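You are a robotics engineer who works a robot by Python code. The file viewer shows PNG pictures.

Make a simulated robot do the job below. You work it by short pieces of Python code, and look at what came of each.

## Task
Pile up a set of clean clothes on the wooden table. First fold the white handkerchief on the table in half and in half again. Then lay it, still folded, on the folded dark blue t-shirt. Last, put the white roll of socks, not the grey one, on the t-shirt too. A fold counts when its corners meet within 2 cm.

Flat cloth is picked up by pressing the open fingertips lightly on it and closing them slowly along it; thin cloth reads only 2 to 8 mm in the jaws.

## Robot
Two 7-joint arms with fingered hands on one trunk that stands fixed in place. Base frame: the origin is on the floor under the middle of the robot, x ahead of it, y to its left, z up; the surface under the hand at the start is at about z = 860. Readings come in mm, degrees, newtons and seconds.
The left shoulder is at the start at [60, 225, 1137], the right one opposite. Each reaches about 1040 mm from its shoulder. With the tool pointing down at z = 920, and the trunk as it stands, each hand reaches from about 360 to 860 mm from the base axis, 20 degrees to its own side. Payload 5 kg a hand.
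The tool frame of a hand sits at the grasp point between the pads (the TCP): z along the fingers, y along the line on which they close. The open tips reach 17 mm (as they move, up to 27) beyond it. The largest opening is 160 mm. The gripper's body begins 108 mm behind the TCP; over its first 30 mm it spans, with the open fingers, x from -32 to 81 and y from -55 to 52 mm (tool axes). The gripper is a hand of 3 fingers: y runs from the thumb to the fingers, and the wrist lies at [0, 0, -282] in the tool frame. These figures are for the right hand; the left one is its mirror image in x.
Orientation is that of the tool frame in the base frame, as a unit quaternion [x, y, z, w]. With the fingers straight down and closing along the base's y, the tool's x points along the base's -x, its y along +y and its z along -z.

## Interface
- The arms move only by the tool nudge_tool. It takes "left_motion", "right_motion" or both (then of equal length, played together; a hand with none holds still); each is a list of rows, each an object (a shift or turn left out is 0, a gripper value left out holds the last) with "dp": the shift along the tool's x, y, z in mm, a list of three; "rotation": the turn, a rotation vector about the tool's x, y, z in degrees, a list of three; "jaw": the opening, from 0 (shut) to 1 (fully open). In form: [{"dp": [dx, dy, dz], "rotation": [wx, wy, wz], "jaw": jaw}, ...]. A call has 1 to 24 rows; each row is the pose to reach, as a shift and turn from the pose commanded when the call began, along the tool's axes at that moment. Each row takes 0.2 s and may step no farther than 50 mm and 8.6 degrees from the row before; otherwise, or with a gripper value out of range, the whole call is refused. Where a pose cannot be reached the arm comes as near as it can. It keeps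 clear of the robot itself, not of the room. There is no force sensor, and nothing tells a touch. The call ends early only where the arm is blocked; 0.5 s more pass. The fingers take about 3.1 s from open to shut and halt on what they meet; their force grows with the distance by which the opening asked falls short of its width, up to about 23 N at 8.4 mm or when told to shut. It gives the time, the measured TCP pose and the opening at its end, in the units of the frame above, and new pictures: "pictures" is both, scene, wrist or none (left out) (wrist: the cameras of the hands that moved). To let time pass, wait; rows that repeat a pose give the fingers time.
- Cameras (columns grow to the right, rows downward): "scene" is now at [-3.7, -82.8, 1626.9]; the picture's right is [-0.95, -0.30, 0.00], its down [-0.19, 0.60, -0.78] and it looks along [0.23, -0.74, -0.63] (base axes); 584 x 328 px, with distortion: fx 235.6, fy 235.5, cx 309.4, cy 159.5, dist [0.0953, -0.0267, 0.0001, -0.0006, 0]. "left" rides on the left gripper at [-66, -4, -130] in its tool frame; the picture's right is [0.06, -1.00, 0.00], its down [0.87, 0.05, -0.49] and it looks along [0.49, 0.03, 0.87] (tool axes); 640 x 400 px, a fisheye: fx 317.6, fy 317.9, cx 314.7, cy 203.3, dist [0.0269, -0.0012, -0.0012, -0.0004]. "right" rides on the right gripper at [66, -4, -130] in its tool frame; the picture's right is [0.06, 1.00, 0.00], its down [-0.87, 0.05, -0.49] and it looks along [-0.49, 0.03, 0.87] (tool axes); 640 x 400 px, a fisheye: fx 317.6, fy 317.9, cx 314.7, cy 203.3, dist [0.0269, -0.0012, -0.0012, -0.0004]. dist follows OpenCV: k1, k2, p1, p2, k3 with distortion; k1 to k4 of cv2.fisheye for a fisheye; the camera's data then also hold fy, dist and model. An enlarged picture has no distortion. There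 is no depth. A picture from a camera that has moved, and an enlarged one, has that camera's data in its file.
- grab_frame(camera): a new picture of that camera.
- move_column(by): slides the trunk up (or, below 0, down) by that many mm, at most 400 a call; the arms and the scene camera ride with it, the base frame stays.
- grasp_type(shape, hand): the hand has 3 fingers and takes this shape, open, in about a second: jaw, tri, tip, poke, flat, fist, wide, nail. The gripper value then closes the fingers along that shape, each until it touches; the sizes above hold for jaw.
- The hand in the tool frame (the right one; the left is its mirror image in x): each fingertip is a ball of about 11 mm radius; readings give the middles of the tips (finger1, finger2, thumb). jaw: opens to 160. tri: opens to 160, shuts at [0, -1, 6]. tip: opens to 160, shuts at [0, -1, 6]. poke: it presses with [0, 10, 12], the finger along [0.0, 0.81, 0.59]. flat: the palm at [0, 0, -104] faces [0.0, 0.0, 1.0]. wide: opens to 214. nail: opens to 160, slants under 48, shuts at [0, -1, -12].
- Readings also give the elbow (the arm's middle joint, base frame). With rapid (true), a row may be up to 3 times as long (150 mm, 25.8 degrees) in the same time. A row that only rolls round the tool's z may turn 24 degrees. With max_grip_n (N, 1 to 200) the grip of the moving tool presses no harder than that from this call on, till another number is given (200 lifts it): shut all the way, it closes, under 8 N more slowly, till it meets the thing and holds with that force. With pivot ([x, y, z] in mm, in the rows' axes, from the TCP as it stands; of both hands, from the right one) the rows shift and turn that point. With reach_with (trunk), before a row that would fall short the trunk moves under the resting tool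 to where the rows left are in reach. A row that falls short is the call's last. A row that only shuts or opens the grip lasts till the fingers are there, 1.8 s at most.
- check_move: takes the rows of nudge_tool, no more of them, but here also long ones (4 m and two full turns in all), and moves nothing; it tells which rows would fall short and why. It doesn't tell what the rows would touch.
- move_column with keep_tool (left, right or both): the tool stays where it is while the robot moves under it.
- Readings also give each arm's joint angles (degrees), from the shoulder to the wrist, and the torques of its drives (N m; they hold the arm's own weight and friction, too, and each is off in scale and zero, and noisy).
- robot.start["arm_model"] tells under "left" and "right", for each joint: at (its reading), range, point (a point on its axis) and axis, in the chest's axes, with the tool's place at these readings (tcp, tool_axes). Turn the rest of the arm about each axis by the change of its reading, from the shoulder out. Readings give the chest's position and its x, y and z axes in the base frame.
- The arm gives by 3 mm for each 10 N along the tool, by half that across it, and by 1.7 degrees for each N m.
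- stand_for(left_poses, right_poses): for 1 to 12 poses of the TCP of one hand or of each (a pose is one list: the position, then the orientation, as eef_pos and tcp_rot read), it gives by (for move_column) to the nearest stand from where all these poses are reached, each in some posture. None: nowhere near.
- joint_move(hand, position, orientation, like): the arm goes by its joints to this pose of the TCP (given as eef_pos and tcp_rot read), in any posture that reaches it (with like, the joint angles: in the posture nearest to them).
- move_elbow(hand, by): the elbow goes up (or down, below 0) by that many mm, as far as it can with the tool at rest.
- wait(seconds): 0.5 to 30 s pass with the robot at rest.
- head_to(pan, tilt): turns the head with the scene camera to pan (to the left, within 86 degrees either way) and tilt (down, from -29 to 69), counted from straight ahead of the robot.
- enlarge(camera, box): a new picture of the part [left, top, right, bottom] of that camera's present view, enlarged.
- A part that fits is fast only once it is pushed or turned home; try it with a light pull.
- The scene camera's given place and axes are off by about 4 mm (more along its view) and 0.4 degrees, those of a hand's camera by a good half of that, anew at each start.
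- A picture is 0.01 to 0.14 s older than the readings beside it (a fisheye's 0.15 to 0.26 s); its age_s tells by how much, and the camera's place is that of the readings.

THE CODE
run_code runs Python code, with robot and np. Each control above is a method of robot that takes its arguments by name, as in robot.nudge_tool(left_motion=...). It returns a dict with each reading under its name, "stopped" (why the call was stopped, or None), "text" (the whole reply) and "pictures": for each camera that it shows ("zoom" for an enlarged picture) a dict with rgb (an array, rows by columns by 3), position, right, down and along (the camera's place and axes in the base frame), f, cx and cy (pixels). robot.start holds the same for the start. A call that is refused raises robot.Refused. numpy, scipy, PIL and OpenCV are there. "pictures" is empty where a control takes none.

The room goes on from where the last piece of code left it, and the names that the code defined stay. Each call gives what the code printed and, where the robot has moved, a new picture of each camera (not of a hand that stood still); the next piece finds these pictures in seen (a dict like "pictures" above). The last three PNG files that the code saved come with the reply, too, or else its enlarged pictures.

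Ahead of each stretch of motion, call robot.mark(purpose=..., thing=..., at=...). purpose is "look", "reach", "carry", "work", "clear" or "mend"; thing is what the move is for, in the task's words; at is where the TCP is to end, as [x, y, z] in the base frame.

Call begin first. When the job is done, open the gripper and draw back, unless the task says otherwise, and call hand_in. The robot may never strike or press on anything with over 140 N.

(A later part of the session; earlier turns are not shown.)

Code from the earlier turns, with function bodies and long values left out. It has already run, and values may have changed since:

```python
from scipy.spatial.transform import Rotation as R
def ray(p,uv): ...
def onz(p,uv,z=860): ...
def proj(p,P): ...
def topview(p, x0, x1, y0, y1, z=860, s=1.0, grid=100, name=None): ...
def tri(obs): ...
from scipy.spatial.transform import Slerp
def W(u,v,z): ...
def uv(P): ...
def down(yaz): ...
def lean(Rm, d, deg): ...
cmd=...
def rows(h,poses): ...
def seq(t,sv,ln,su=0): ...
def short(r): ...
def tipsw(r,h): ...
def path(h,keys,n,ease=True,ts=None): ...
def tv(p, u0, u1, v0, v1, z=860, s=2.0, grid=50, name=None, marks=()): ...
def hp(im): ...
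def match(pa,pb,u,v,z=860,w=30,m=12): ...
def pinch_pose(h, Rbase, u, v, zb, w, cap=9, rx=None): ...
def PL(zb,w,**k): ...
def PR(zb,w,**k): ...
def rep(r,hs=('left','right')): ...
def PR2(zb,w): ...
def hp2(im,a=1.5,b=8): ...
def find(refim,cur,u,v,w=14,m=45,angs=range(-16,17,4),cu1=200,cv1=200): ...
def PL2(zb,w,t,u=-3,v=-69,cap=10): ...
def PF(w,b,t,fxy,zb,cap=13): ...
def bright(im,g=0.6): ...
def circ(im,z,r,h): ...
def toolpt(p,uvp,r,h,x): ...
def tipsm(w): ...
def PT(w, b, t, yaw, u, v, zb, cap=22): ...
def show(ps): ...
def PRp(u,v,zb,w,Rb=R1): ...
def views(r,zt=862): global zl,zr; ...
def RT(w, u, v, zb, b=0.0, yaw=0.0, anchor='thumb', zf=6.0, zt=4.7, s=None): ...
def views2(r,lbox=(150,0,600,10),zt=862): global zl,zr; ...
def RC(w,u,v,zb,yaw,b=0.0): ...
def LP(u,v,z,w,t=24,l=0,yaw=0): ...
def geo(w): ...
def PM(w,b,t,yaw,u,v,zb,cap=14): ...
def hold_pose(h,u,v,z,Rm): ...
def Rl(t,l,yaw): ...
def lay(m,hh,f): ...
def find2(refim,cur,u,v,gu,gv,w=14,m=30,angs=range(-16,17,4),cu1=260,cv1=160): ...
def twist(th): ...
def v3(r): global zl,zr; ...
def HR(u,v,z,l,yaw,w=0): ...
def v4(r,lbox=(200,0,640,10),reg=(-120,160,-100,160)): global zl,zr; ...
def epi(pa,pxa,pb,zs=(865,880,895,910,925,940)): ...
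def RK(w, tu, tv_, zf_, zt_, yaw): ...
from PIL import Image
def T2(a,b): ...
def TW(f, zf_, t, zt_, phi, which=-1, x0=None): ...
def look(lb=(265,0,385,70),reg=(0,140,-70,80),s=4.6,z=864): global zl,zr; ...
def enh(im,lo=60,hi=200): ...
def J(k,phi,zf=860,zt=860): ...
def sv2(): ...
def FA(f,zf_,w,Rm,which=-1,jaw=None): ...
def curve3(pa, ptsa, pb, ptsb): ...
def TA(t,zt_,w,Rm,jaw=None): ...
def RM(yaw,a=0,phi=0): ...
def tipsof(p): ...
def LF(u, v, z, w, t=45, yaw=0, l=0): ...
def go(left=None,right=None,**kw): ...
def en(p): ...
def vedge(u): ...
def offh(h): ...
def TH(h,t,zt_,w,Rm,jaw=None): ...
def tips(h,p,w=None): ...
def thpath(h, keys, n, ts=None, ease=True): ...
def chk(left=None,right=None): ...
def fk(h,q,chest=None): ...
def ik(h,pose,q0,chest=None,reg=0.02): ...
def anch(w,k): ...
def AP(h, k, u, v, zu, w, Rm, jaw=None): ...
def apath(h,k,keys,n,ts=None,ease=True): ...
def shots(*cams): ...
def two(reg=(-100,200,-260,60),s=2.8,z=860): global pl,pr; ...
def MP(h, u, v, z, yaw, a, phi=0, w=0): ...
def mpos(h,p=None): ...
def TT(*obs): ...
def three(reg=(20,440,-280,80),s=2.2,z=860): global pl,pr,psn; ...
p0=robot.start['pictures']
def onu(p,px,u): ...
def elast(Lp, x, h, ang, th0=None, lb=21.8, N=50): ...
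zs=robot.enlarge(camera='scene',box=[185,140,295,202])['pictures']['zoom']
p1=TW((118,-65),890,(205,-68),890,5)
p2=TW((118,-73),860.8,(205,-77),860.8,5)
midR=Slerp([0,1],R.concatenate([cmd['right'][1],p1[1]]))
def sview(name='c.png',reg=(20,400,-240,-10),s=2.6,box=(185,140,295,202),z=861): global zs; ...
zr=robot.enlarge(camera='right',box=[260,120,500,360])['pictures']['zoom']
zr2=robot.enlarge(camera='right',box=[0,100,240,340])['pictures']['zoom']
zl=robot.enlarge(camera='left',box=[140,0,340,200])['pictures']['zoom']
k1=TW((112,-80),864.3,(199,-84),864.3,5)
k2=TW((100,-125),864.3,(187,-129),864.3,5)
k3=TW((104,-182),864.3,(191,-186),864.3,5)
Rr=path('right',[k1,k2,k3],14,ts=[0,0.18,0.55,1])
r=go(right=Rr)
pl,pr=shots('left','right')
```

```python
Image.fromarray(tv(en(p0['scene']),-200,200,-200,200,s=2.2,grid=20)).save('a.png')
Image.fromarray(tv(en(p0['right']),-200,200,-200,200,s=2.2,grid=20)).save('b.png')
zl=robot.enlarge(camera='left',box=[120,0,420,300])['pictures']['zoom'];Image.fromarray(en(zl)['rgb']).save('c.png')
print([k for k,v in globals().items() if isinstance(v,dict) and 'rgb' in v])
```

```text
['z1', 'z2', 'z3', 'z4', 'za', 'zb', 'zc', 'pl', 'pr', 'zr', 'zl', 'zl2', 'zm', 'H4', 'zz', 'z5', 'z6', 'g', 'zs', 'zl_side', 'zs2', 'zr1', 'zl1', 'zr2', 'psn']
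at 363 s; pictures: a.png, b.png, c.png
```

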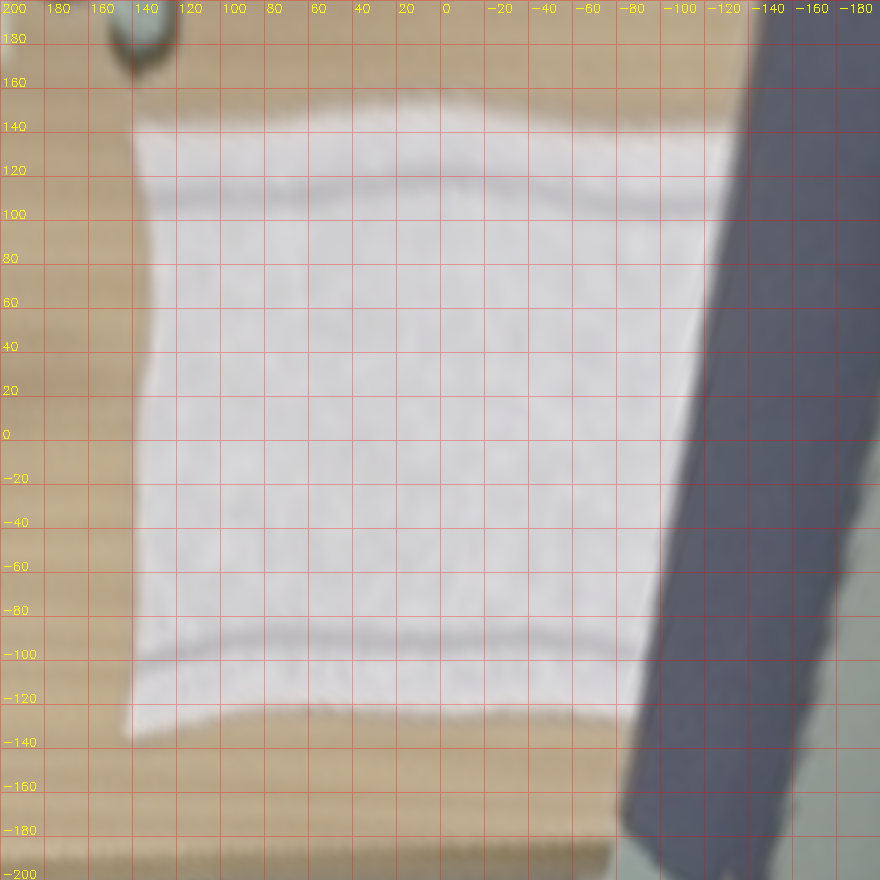

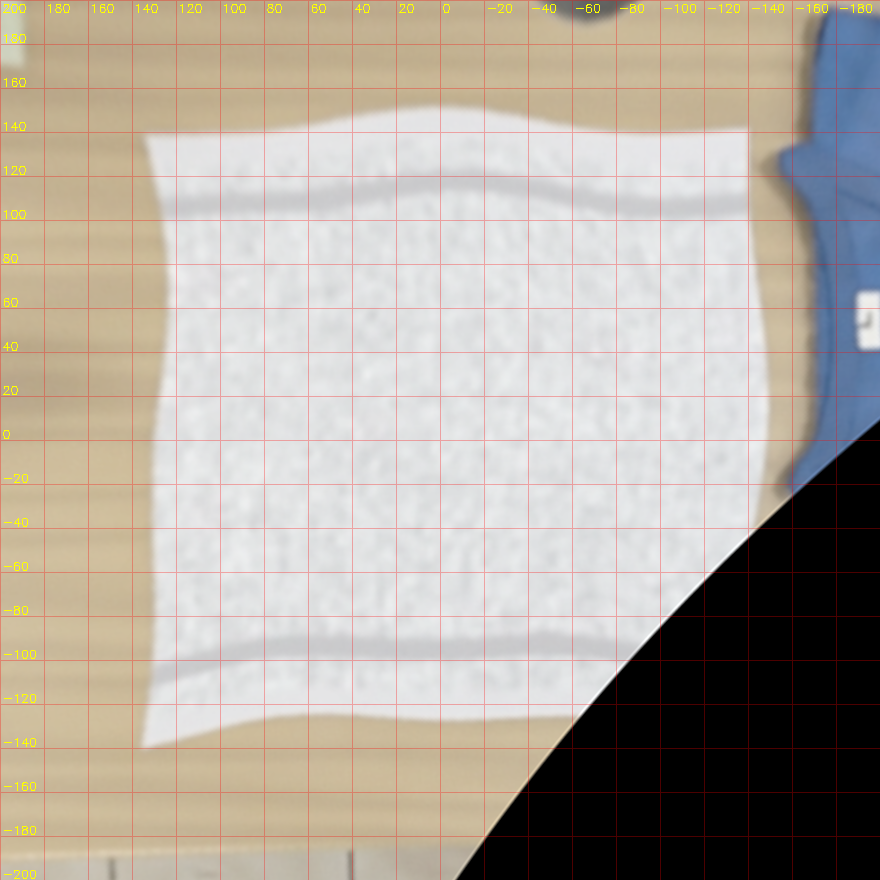

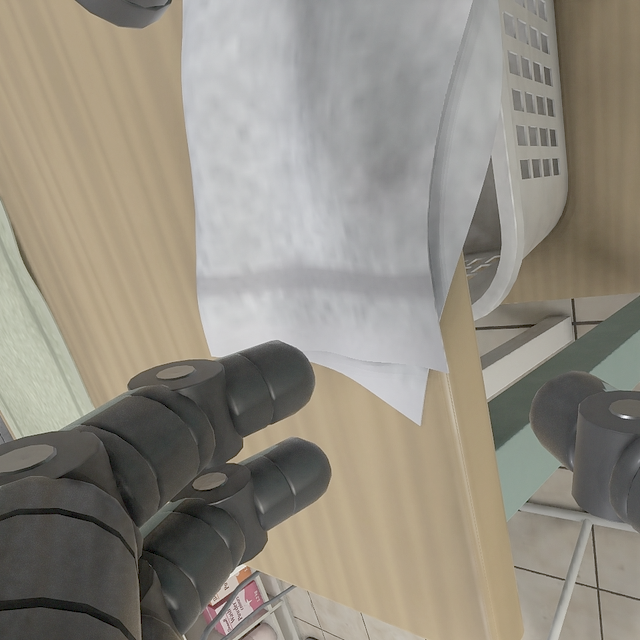

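```python
k1=TW((110,-151),862.8,(197,-170),878,7,which=1);print(TW.info)
k2=TW((110,-151),862.5,(192,-123),876,7,which=1);print(TW.info)
k3=TW((110,-151),862.0,(192,-123),862.0,7,which=1);print(TW.info)
k4=TW((108,-104),862.0,(194,-93),862.0,7,which=1)
k5=TW((106,-57),862.0,(192.5,-66),862.0,7,which=1);print(TW.info)
Rr=path('right',[k1,k2,k3],9,ts=[0,0.3,0.75,1])
robot.mark(purpose='mend',thing='white handkerchief (draw it back onto the table)',at=k5[0].tolist())
r=go(right=Rr);rep(r,('right',))
r=go(right=path('right',[k4,k5],14));rep(r,('right',))
pl,pr=shots('left','right')
Image.fromarray(tv(en(pr),20,400,-240,-10,s=2.6,grid=20)).save('b.png');Image.fromarray(tv(en(pl),20,400,-240,-10,s=2.6,grid=20)).save('a.png')
```

```text
(array([  67.1, -177. ,    7.9]), array([ 107.9, -180.7]), np.float64(866.4))
(array([  64.5, -208.4,    7. ]), array([ 123.8, -177.4]), np.float64(866.1))
(array([  63.4, -208.4,   -2. ]), array([ 124.3, -177.1]), np.float64(865.7))
(array([  63.7, -183.6,   -2. ]), array([108. , -86.7]), np.float64(865.7))
right max step 10.1 10.3
Traceback (most recent call last):
  File "code188", line 9, in <module>
    r=go(right=Rr);rep(r,('right',))
  File "code147", line 9, in go
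    r=_go(left=left,right=right,**kw)
  File "code8", line 12, in go
    r=robot.nudge_tool(**a,**kw)
Refused: row 4 steps farther than a row can; nothing moved
at 363 s; pictures: scene
```

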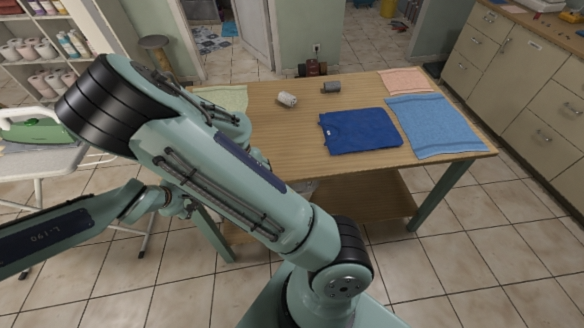

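```python
Rr=apath('right','+',[(110,-151,862.8,64,k1[1]),(110,-151,862.5,64,k2[1]),(110,-151,862.0,64,k3[1])],12,ts=[0,0.32,0.78,1],ease=False)
robot.mark(purpose='mend',thing='white handkerchief (draw it back onto the table)',at=k5[0].tolist())
r=go(right=Rr);rep(r,('right',))
r=go(right=apath('right','+',[(106,-57,862.0,64,k5[1])],14));rep(r,('right',))
pl,pr=shots('left','right')
Image.fromarray(tv(en(pr),20,400,-240,-10,s=2.6,grid=20)).save('b.png');Image.fromarray(tv(en(pl),20,400,-240,-10,s=2.6,grid=20)).save('a.png')
```

```text
right max step 4.4 5.7
right err [ 0.2 -0.4  2.4] [ 0.   0.1 -0. ] width 64.6
right tipbottom [864.4 867.6 864.2] uv [[109.9, -150.4], [124.9, -177.5], [193.4, -121.7]] tool [[15.3, 42.4, 5.6], [-15.9, 42.2, 6.3], [0.5, -44.6, 4.4]] tq [-9.33, -11.88, -6.43, -4.01, -0.25, 0.42, 0.15]
right max step 6.6 2.2
right err [-0.  -0.4  2.5] [ 0.2 -0.  -0.1] width 64.0
right tipbottom [864.3 867.5 864.5] uv [[106.0, -56.8], [108.2, -87.8], [193.8, -65.8]] tool [[15.3, 42.4, 5.6], [-15.9, 42.2, 6.3], [0.5, -44.6, 4.4]] tq [-10.23, -14.66, -6.58, -4.74, -0.59, 0.05, 0.08]
at 369 s; pictures: scene, right, b.png, a.png
```

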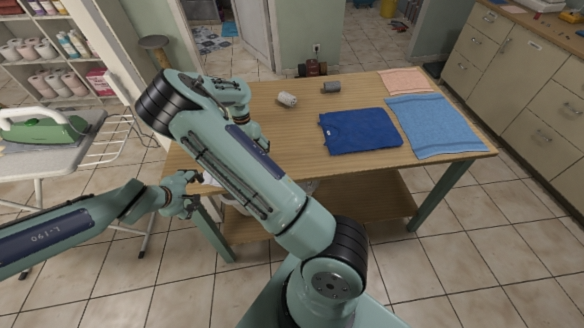

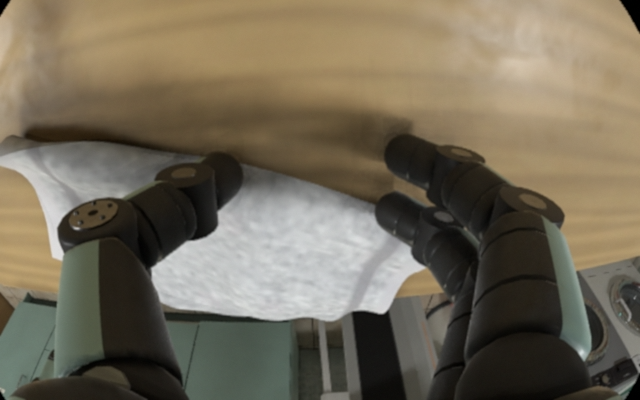

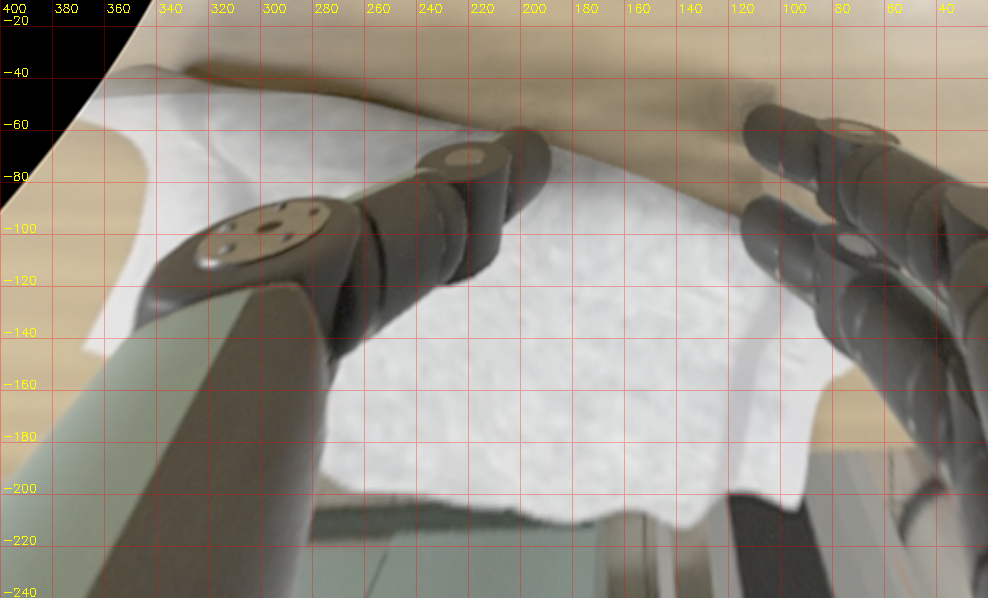

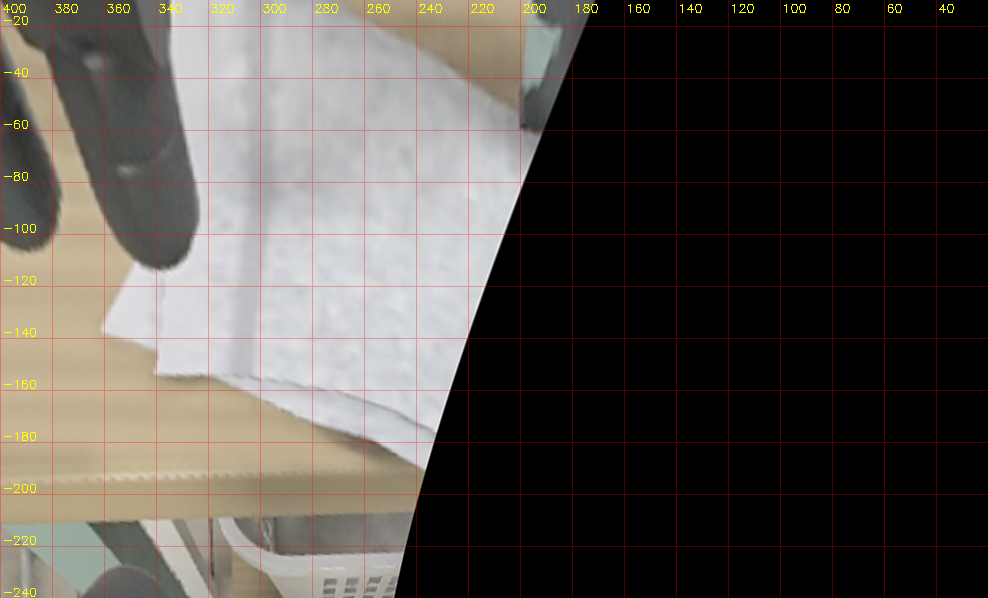

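```python
Rp=RM(-68,-22,0)
midR=Slerp([0,1],R.concatenate([cmd['right'][1],Rp]))
Rr=apath('right','f',[(112,-80,895,68,midR(0.1)),(135,-150,925,90,midR(0.7)),(135,-172,915,96,Rp)],21,ts=[0,0.15,0.7,1])
for p in Rr[::3]+[Rr[-1]]: print(tips('right',p).tolist())
x=chk(right=Rr[2::3]+[MP('right',130,-205,868,-68,42),MP('right',200,-160,980,-25,0),MP('right',330,-135,885,25,-35)])
```

```text
right max step 14.7 7.7
[[107.4, -58.1, 868.8], [108.3, -87.9, 872.2], [194.4, -70.3, 868.5]]
[[113.6, -64.7, 893.0], [109.9, -94.3, 895.5], [200.8, -90.6, 891.1]]
[[125.5, -81.7, 907.6], [112.3, -108.7, 908.2], [204.6, -136.8, 900.7]]
[[139.5, -110.4, 919.5], [117.2, -130.5, 918.7], [197.4, -196.0, 904.3]]
[[148.7, -139.6, 925.4], [120.5, -149.6, 924.0], [172.1, -245.5, 899.9]]
[[150.0, -159.2, 924.2], [120.0, -159.3, 923.0], [136.8, -268.8, 889.8]]
[[149.5, -172.4, 918.8], [120.5, -164.6, 918.3], [107.4, -274.9, 878.2]]
[[148.9, -177.6, 915.0], [121.1, -166.4, 915.0], [94.1, -274.0, 871.9]]
right hand would fall short: row 7, 8, 9 (row 7: joint 4 at its end (1 is at the shoulder); short by 5.0 mm and 3.0 degrees; another posture of the arm reaches the last pose; with reach_with the robot looks for a place from which the rows are in reach)
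right fingertips at the last pose, as now bent (base frame): [[645.0, -236.0, 859.0], [673.0, -248.0, 859.0], [633.0, -307.0, 909.0]]
at 369 s; pictures: scene
```

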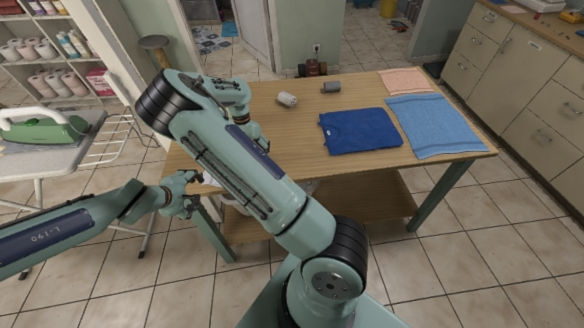

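```python
Rp=RM(-20,-3,0)
seq=[RM(y,0,0) for y in (-165,-110,-55)]
def mk(u,v,z,Rm,w): return AP('right','m',u,v,z,w,Rm)
Rr=path('right',[mk(152,-75,900,seq[0],70),mk(160,-105,925,seq[1],85),mk(168,-135,925,seq[2],100),AP('right','t',112,-168,905,110,Rp)],24,ts=[0,0.15,0.46,0.78,1],ease=False)
print(tips('right',Rr[-1]))
x=chk(right=Rr[2::3])
```

```text
right max step 12.6 7.4
[[ 241.  -136.7  910.7]
 [ 230.7 -108.5  910.7]
 [ 112.  -168.   905. ]]
every row is in reach
right fingertips at the last pose, as now bent (base frame): [[559.0, -341.0, 921.0], [571.0, -369.0, 921.0], [486.0, -389.0, 918.0]]
at 369 s; pictures: scene
```

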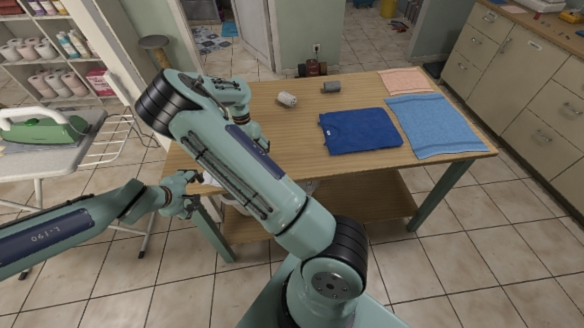

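```python
robot.mark(purpose='reach',thing='white handkerchief (hold its right end)',at=Rr[-1][0].tolist())
r=go(right=Rr);rep(r,('right',))
pl,pr=shots('left','right')
Image.fromarray(tv(en(pr),20,400,-280,10,s=2.5,grid=20)).save('b.png')
sview(reg=(20,400,-280,10),s=2.5,box=(185,135,305,205))
print(r['right_joint angles'],uv(np.array(r['right_elbow'])),r['right_elbow'])
```

```text
right err [ 0.7 -0.2  1.3] [ 0.3  0.2 -0.1] width 108.1
right tipbottom [911.7 911.2 905.5] uv [[240.5, -137.2], [229.3, -108.4], [111.3, -168.0]] tool [[15.7, 65.3, 5.9], [-15.3, 64.6, 6.2], [0.1, -66.8, 5.2]] tq [-7.75, -11.52, 3.02, -6.48, -0.05, 0.11, 0.12]
[-13.6, 28.4, -36.2, 113.0, -11.4, 40.6, -51.3] [  30.1 -358.8] [274.8, -314.6, 1465.0]
at 374 s; pictures: scene, right, b.png, c.png
```

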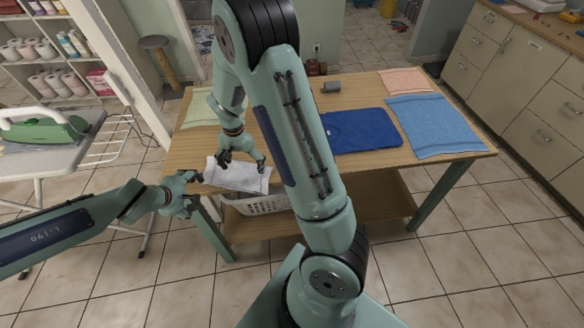

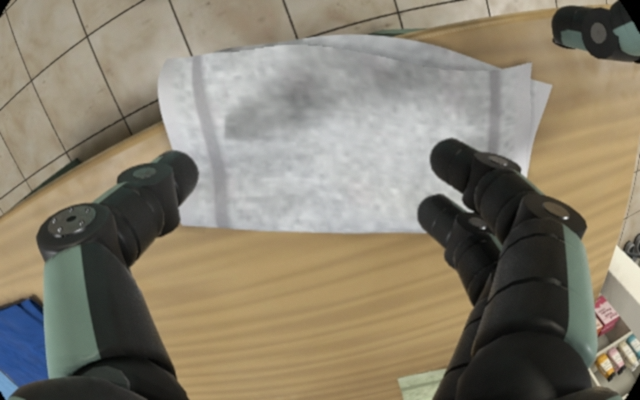

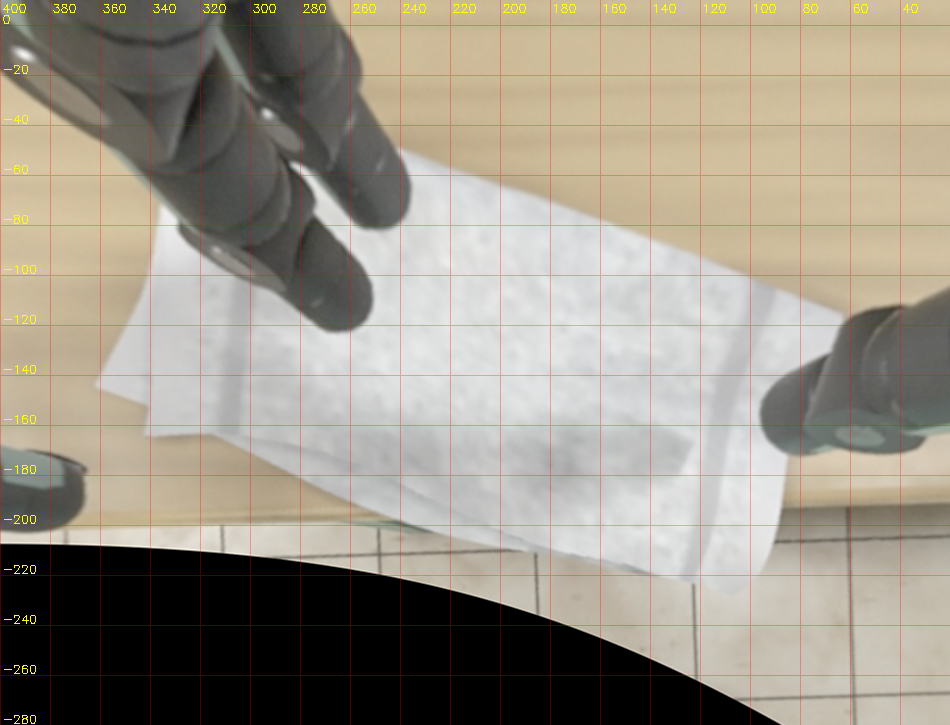

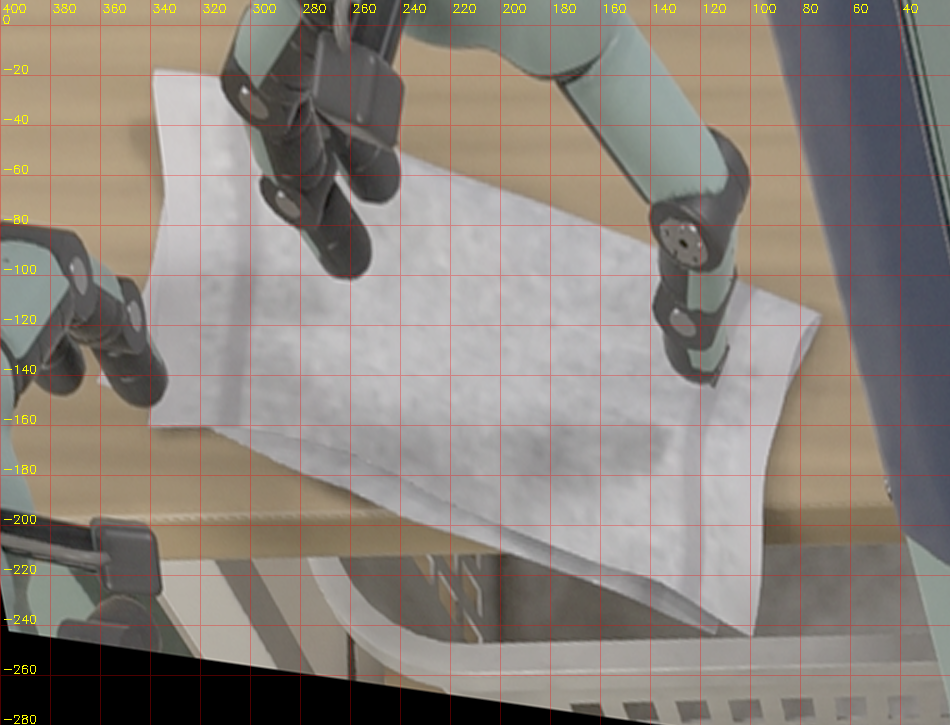

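```python
Rs_=RM(-20,3,5)
Rr=apath('right','-',[(290,-102,895,110,RM(-20,1,3)),(316,-98,868,110,Rs_)],7,ts=[0,0.6,1])
L=apath('left','f',[(368,-228,890,70,RM(-100,-33))],7)
robot.mark(purpose='work',thing='white handkerchief (flatten the crease)',at=AP('right','-',304,-32,863,110,Rs_)[0].tolist())
r=go(left=L,right=Rr);rep(r,('right',))
Rr=apath('right','-',[(308,-55,868,110,Rs_),(303,-33,866.5,110,Rs_),(303,-33,862.5,110,Rs_)],12,ts=[0,0.5,0.82,1])
r=go(right=Rr);rep(r,('right',))
pl,pr=shots('left','right')
Image.fromarray(tv(en(pr),20,400,-280,30,s=2.5,grid=20)).save('b.png');Image.fromarray(tv(en(pl),20,400,-280,30,s=2.5,grid=20)).save('a.png')
sview(reg=(20,400,-280,30),s=2.5,box=(185,135,305,205))
```

```text
right max step 17.0 1.5
left max step 12.1 0.6
left err [-3.   1.1  2.8] [0.  0.1 0.1] width 69.2
right err [0.1 0.8 1.6] [ 0.2  0.  -0.2] width 108.2
right tipbottom [872.1 869.1 878.1] uv [[326.3, -127.6], [314.8, -98.9], [197.0, -158.5]] tool [[15.7, 65.3, 5.9], [-15.3, 64.6, 6.2], [0.1, -66.8, 5.2]] tq [-10.5, -15.1, 2.13, -7.04, -0.03, 0.35, 0.15]
right max step 9.2 0.0
right err [ 1.7 -0.7 -0. ] [ 0.3 -0.2 -0.1] width 108.2
right tipbottom [865.2 862.2 870.8] uv [[313.4, -60.6], [302.0, -31.9], [184.1, -91.1]] tool [[15.7, 65.3, 5.9], [-15.3, 64.6, 6.2], [0.1, -66.8, 5.2]] tq [-10.84, -16.27, 1.71, -7.49, -0.12, 0.36, 0.2]
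at 379 s; pictures: scene, right, left, b.png, a.png, c.png
```

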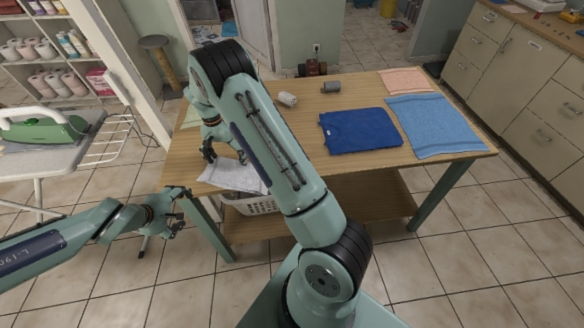

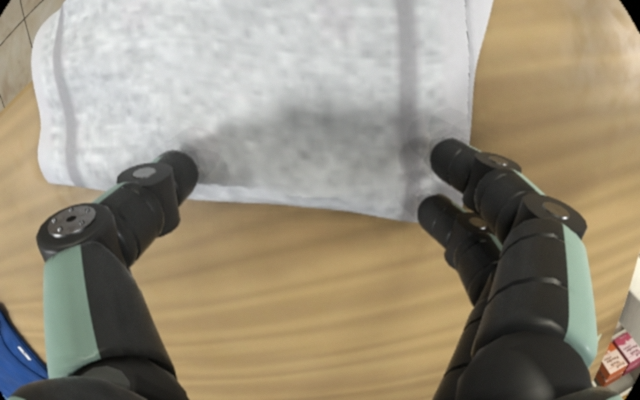

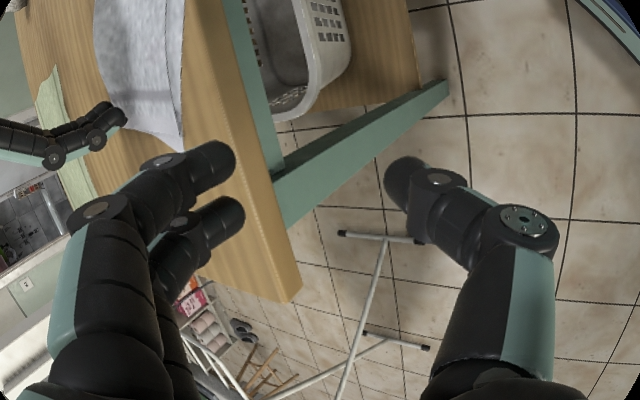

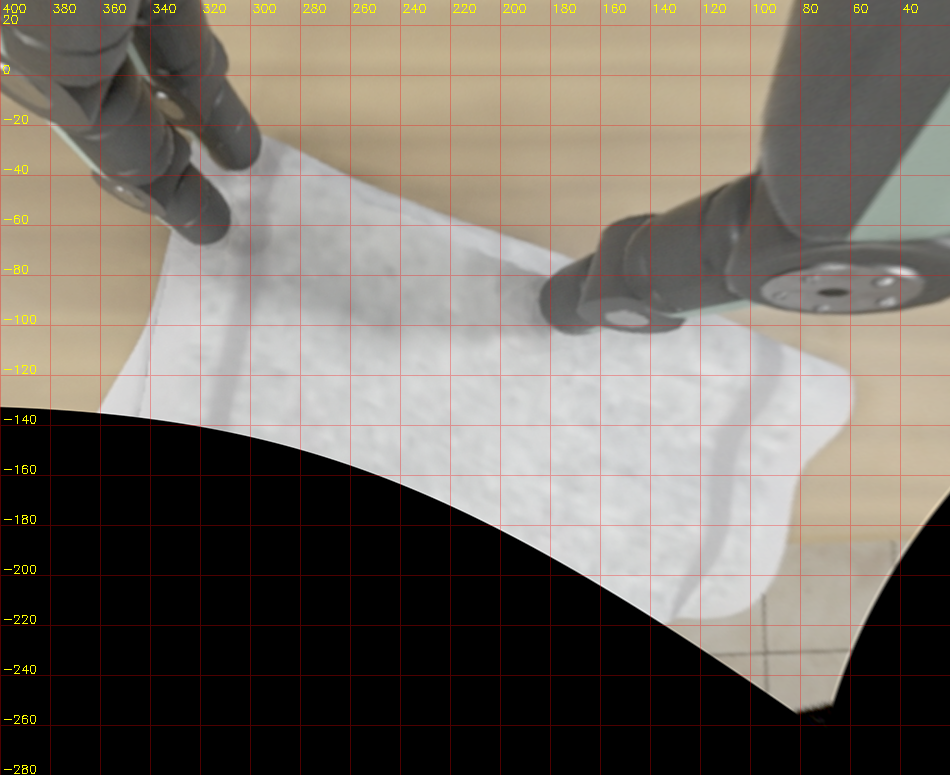

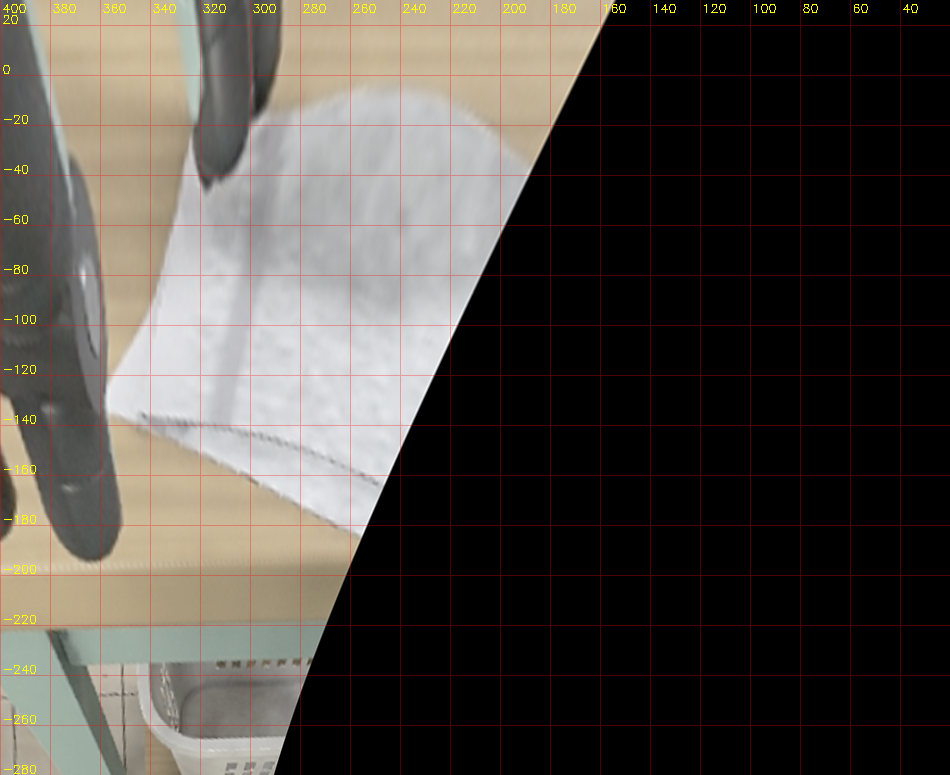

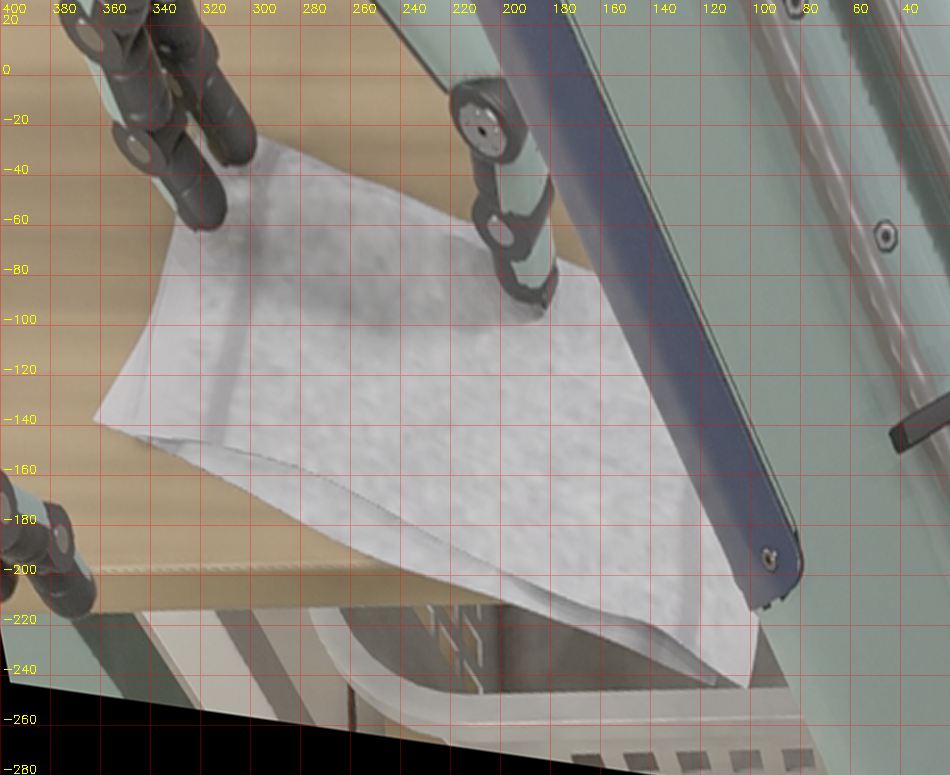

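```python
Rl=RM(-108,-25,7)
L=apath('left','-',[(320,-200,888,88,RM(-104,-29,4)),(276,-174,872,96,Rl)],9,ts=[0,0.45,1])
print(tips('left',L[-1]))
Rr=apath('right','-',[(303,-33,861.5,110,RM(-20,-0.8,5))],9);print(tips('right',Rr[-1]))
robot.mark(purpose='work',thing='white handkerchief (line up the layers)',at=L[-1][0].tolist())
r=go(left=L,right=Rr);rep(r)
pl,pr=shots('left','right')
zl=robot.enlarge(camera='left',box=[110,40,330,260])['pictures']['zoom']
Image.fromarray(en(zl)['rgb']).save('b.png')
Image.fromarray(tv(en(zl),200,380,-220,-80,z=862,s=5,grid=10,marks=uv(tipsw(r,'left')))).save('a.png')
sview(reg=(20,400,-280,30),s=2.5,box=(185,135,305,205))
```

```text
left max step 11.5 1.7
[[ 304.8 -166.3  875.3]
 [ 276.  -174.   872. ]
 [ 323.8 -272.3  824.9]]
right max step 0.7 0.5
[[313.2 -61.1 864.1]
 [303.  -33.  861.5]
 [184.1 -92.4 862.2]]
left err [-1.8  0.5  0.6] [-0.  -0.   0.2] width 95.2
right err [1.3 0.6 0.3] [ 0.2  0.3 -0. ] width 108.0
left tipbottom [870.8 874.4 823.6] uv [[277.4, -175.5], [305.2, -167.3], [323.4, -273.7]] tool [[-13.9, 57.7, 6.3], [15.3, 58.6, 6.3], [0.1, -59.8, 5.2]] tq [-7.0, -24.69, 9.18, -6.57, -0.66, -0.71, -0.13]
right tipbottom [864.1 861.  861.9] uv [[313.8, -61.8], [304.9, -33.1], [184.3, -92.4]] tool [[15.7, 65.3, 5.9], [-14.4, 66.8, 6.2], [0.1, -66.8, 5.2]] tq [-10.58, -16.44, 1.19, -7.92, -0.18, 0.56, 0.12]
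at 381 s; pictures: scene, right, left, b.png, a.png, c.png
```

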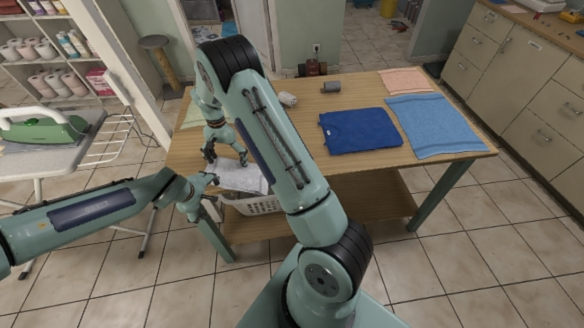

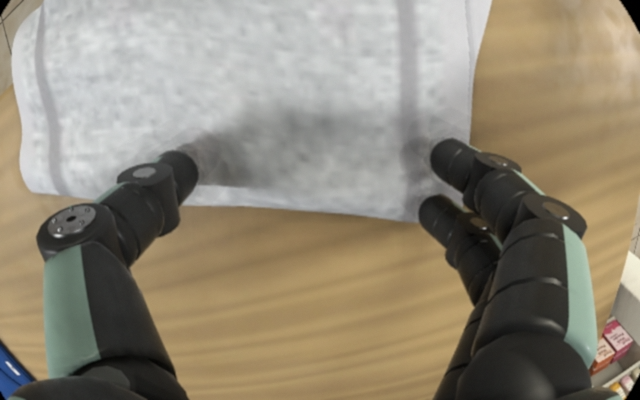

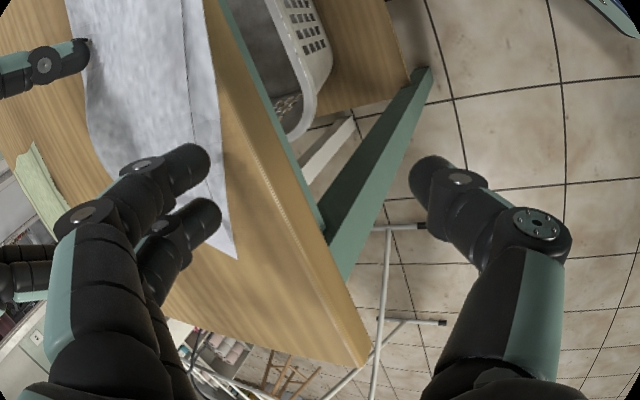

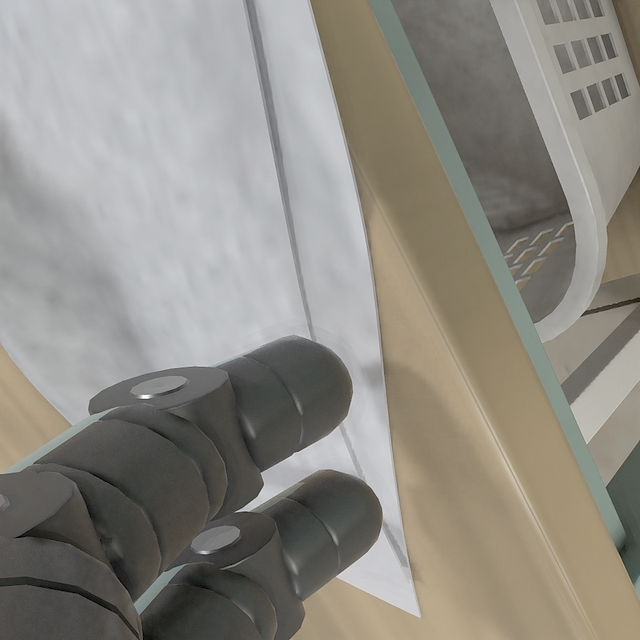

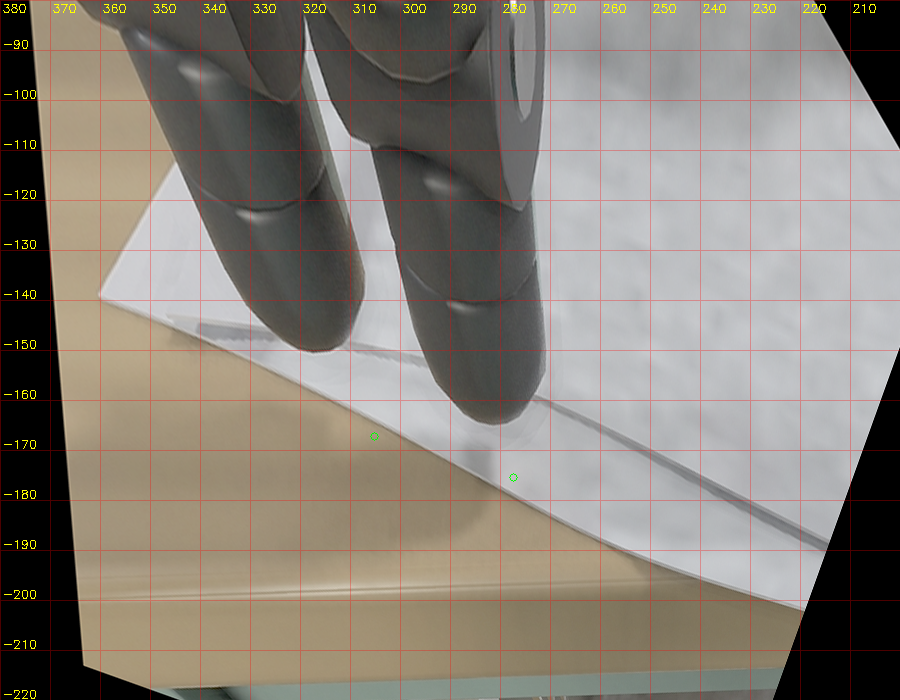

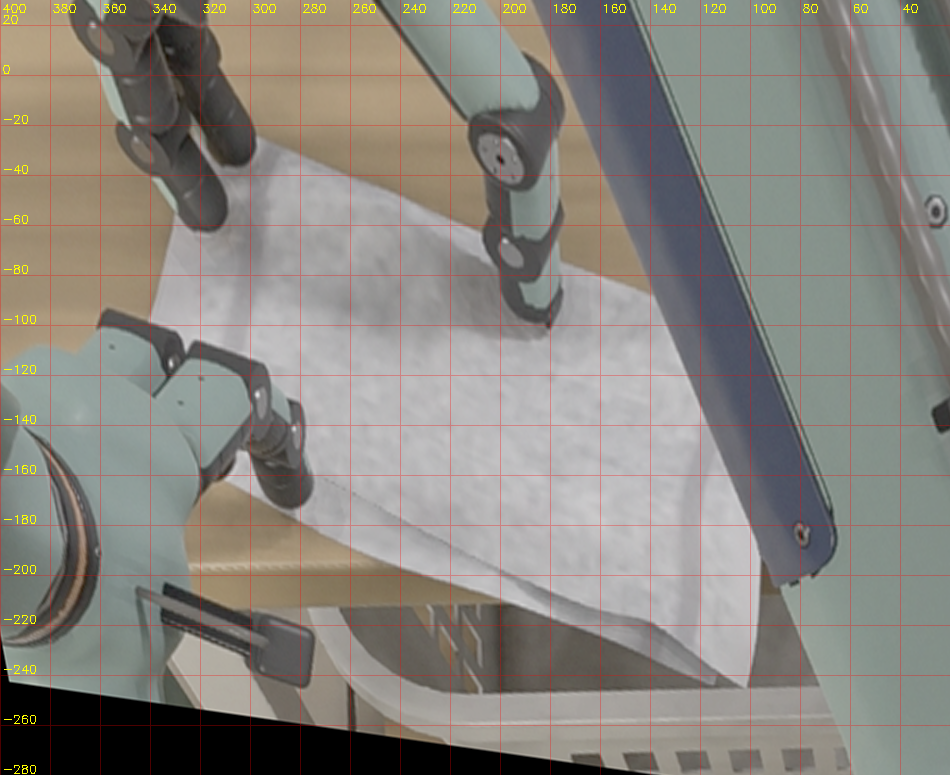

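```python
L=apath('left','-',[(275,-174,858.3,96,Rl)],3)+[AP('left','-',275-16*t,-174-6*t,858.3,96,Rl) for t in (0.1,0.3,0.5,0.7,0.9,1)]
r=go(left=L);rep(r,('left',))
zl=robot.enlarge(camera='left',box=[110,60,330,280])['pictures']['zoom']
Image.fromarray(en(zl)['rgb']).save('b.png')
Image.fromarray(tv(en(zl),200,380,-220,-80,z=862,s=5,grid=10,marks=uv(tipsw(r,'left')))).save('a.png')
sview(reg=(20,400,-280,30),s=2.5,box=(185,135,305,205))
```

```text
left max step 5.6 0.0
left err [0.  0.4 2.5] [-0.2 -0.2  0.1] width 96.4
left tipbottom [859.2 862.9 811.6] uv [[260.5, -179.7], [289.3, -172.0], [307.7, -278.2]] tool [[-14.7, 58.5, 6.6], [15.3, 58.6, 6.3], [0.1, -59.8, 5.2]] tq [-7.1, -23.58, 8.44, -6.78, -0.38, -0.42, -0.18]
at 384 s; pictures: scene, left, b.png, a.png, c.png
```

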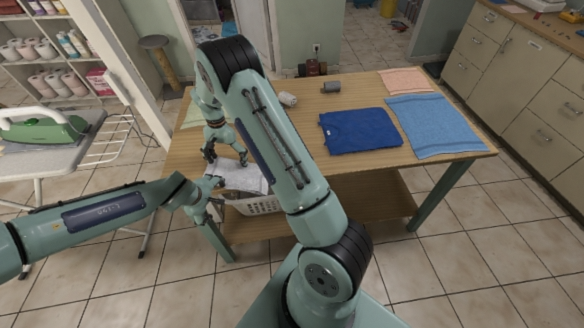

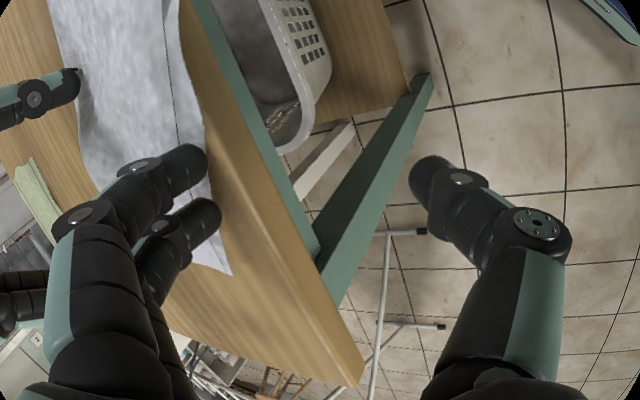

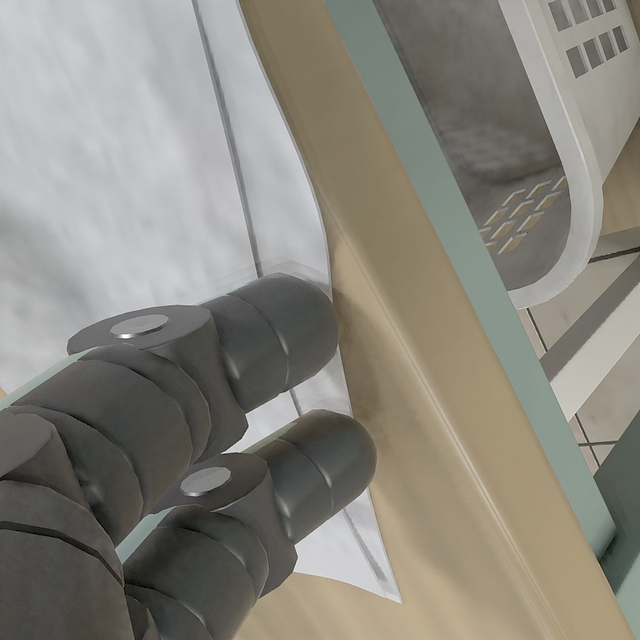

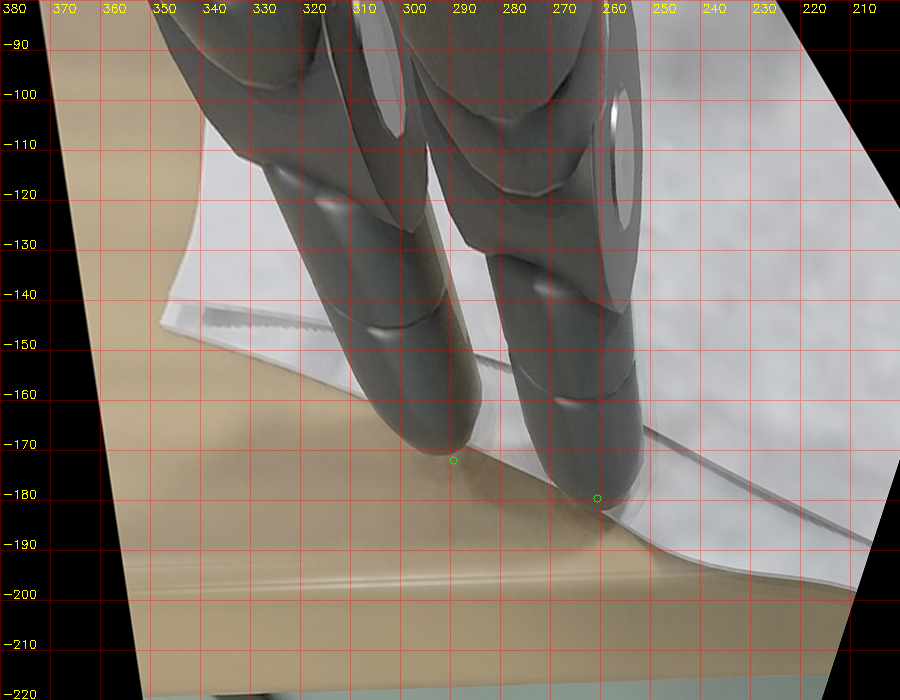

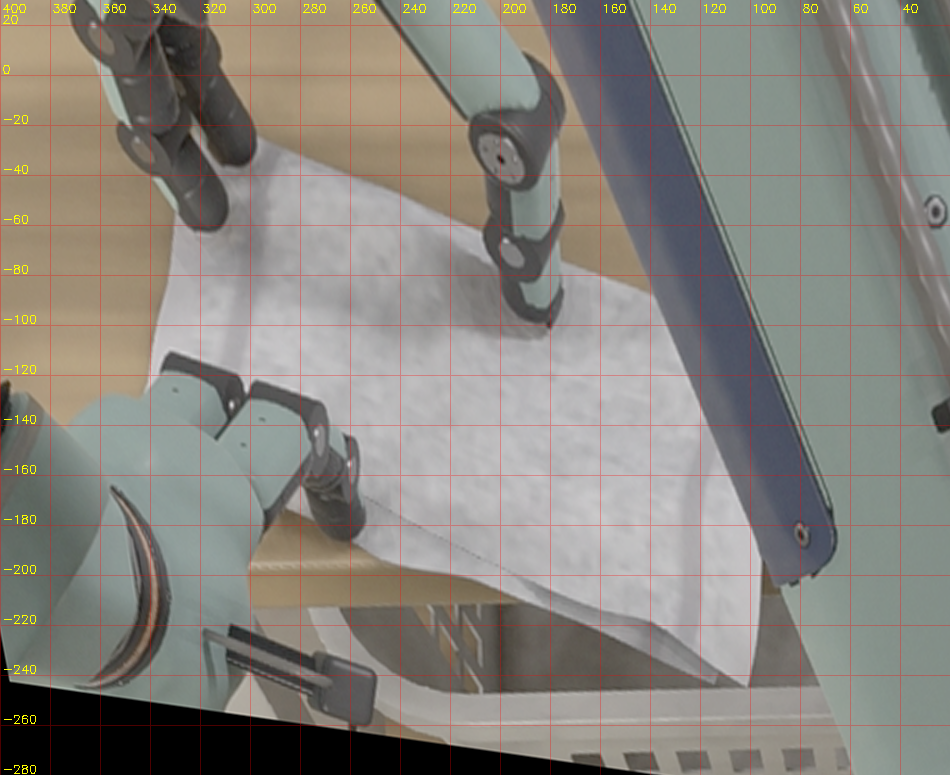

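```python
Rq=RM(-92,-42,0)
L=apath('left','f',[(272,-178,878,94,RM(-106,-27,5)),(235,-184,884,66,RM(-98,-37,2)),(205,-180,878,52,Rq)],11,ts=[0,0.22,0.65,1])
for p in L[::2]: print(tips('left',p).tolist())
x=chk(left=L[1::3]+[AP('left','f',128,-185,870,40,Rq)])
robot.mark(purpose='reach',thing='white handkerchief (right corner pair)',at=AP('left','f',128,-195,866,0,Rq)[0].tolist())
r=go(left=L);rep(r,('left',))
zl=robot.enlarge(camera='left',box=[120,0,460,340])['pictures']['zoom']
Image.fromarray(en(zl)['rgb']).save('b.png')
sview(reg=(20,400,-280,30),s=2.5,box=(185,135,305,205))
```

```text
left max step 15.3 3.2
[[287.7, -172.8, 867.5], [258.8, -180.3, 864.4], [305.6, -278.4, 816.3]]
[[286.4, -174.6, 879.4], [257.4, -181.6, 877.0], [300.4, -277.7, 826.4]]
[[271.4, -179.1, 883.3], [241.9, -184.3, 881.7], [275.2, -267.6, 828.5]]
[[248.4, -182.3, 884.4], [218.6, -185.7, 883.6], [243.1, -253.4, 832.2]]
[[231.5, -181.5, 881.7], [201.5, -183.5, 881.4], [221.4, -243.1, 831.9]]
[[220.0, -179.5, 878.0], [190.0, -180.5, 878.0], [207.2, -235.6, 829.5]]
every row is in reach
left fingertips at the last pose, as now bent (base frame): [[468.0, -400.0, 901.0], [490.0, -380.0, 900.0], [420.0, -323.0, 822.0]]
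left err [-0.8 -0.8  2.1] [ 0.  -0.   0.2] width 51.7
left tipbottom [878.1 878.9 829.8] uv [[189.9, -178.6], [220.6, -178.4], [205.8, -235.2]] tool [[-14.8, 37.1, 7.4], [15.9, 37.0, 6.3], [-0.7, -37.7, 5.1]] tq [-5.63, -22.33, 8.92, -5.62, -1.15, -0.44, -0.07]
at 386 s; pictures: scene, left, b.png, c.png
```

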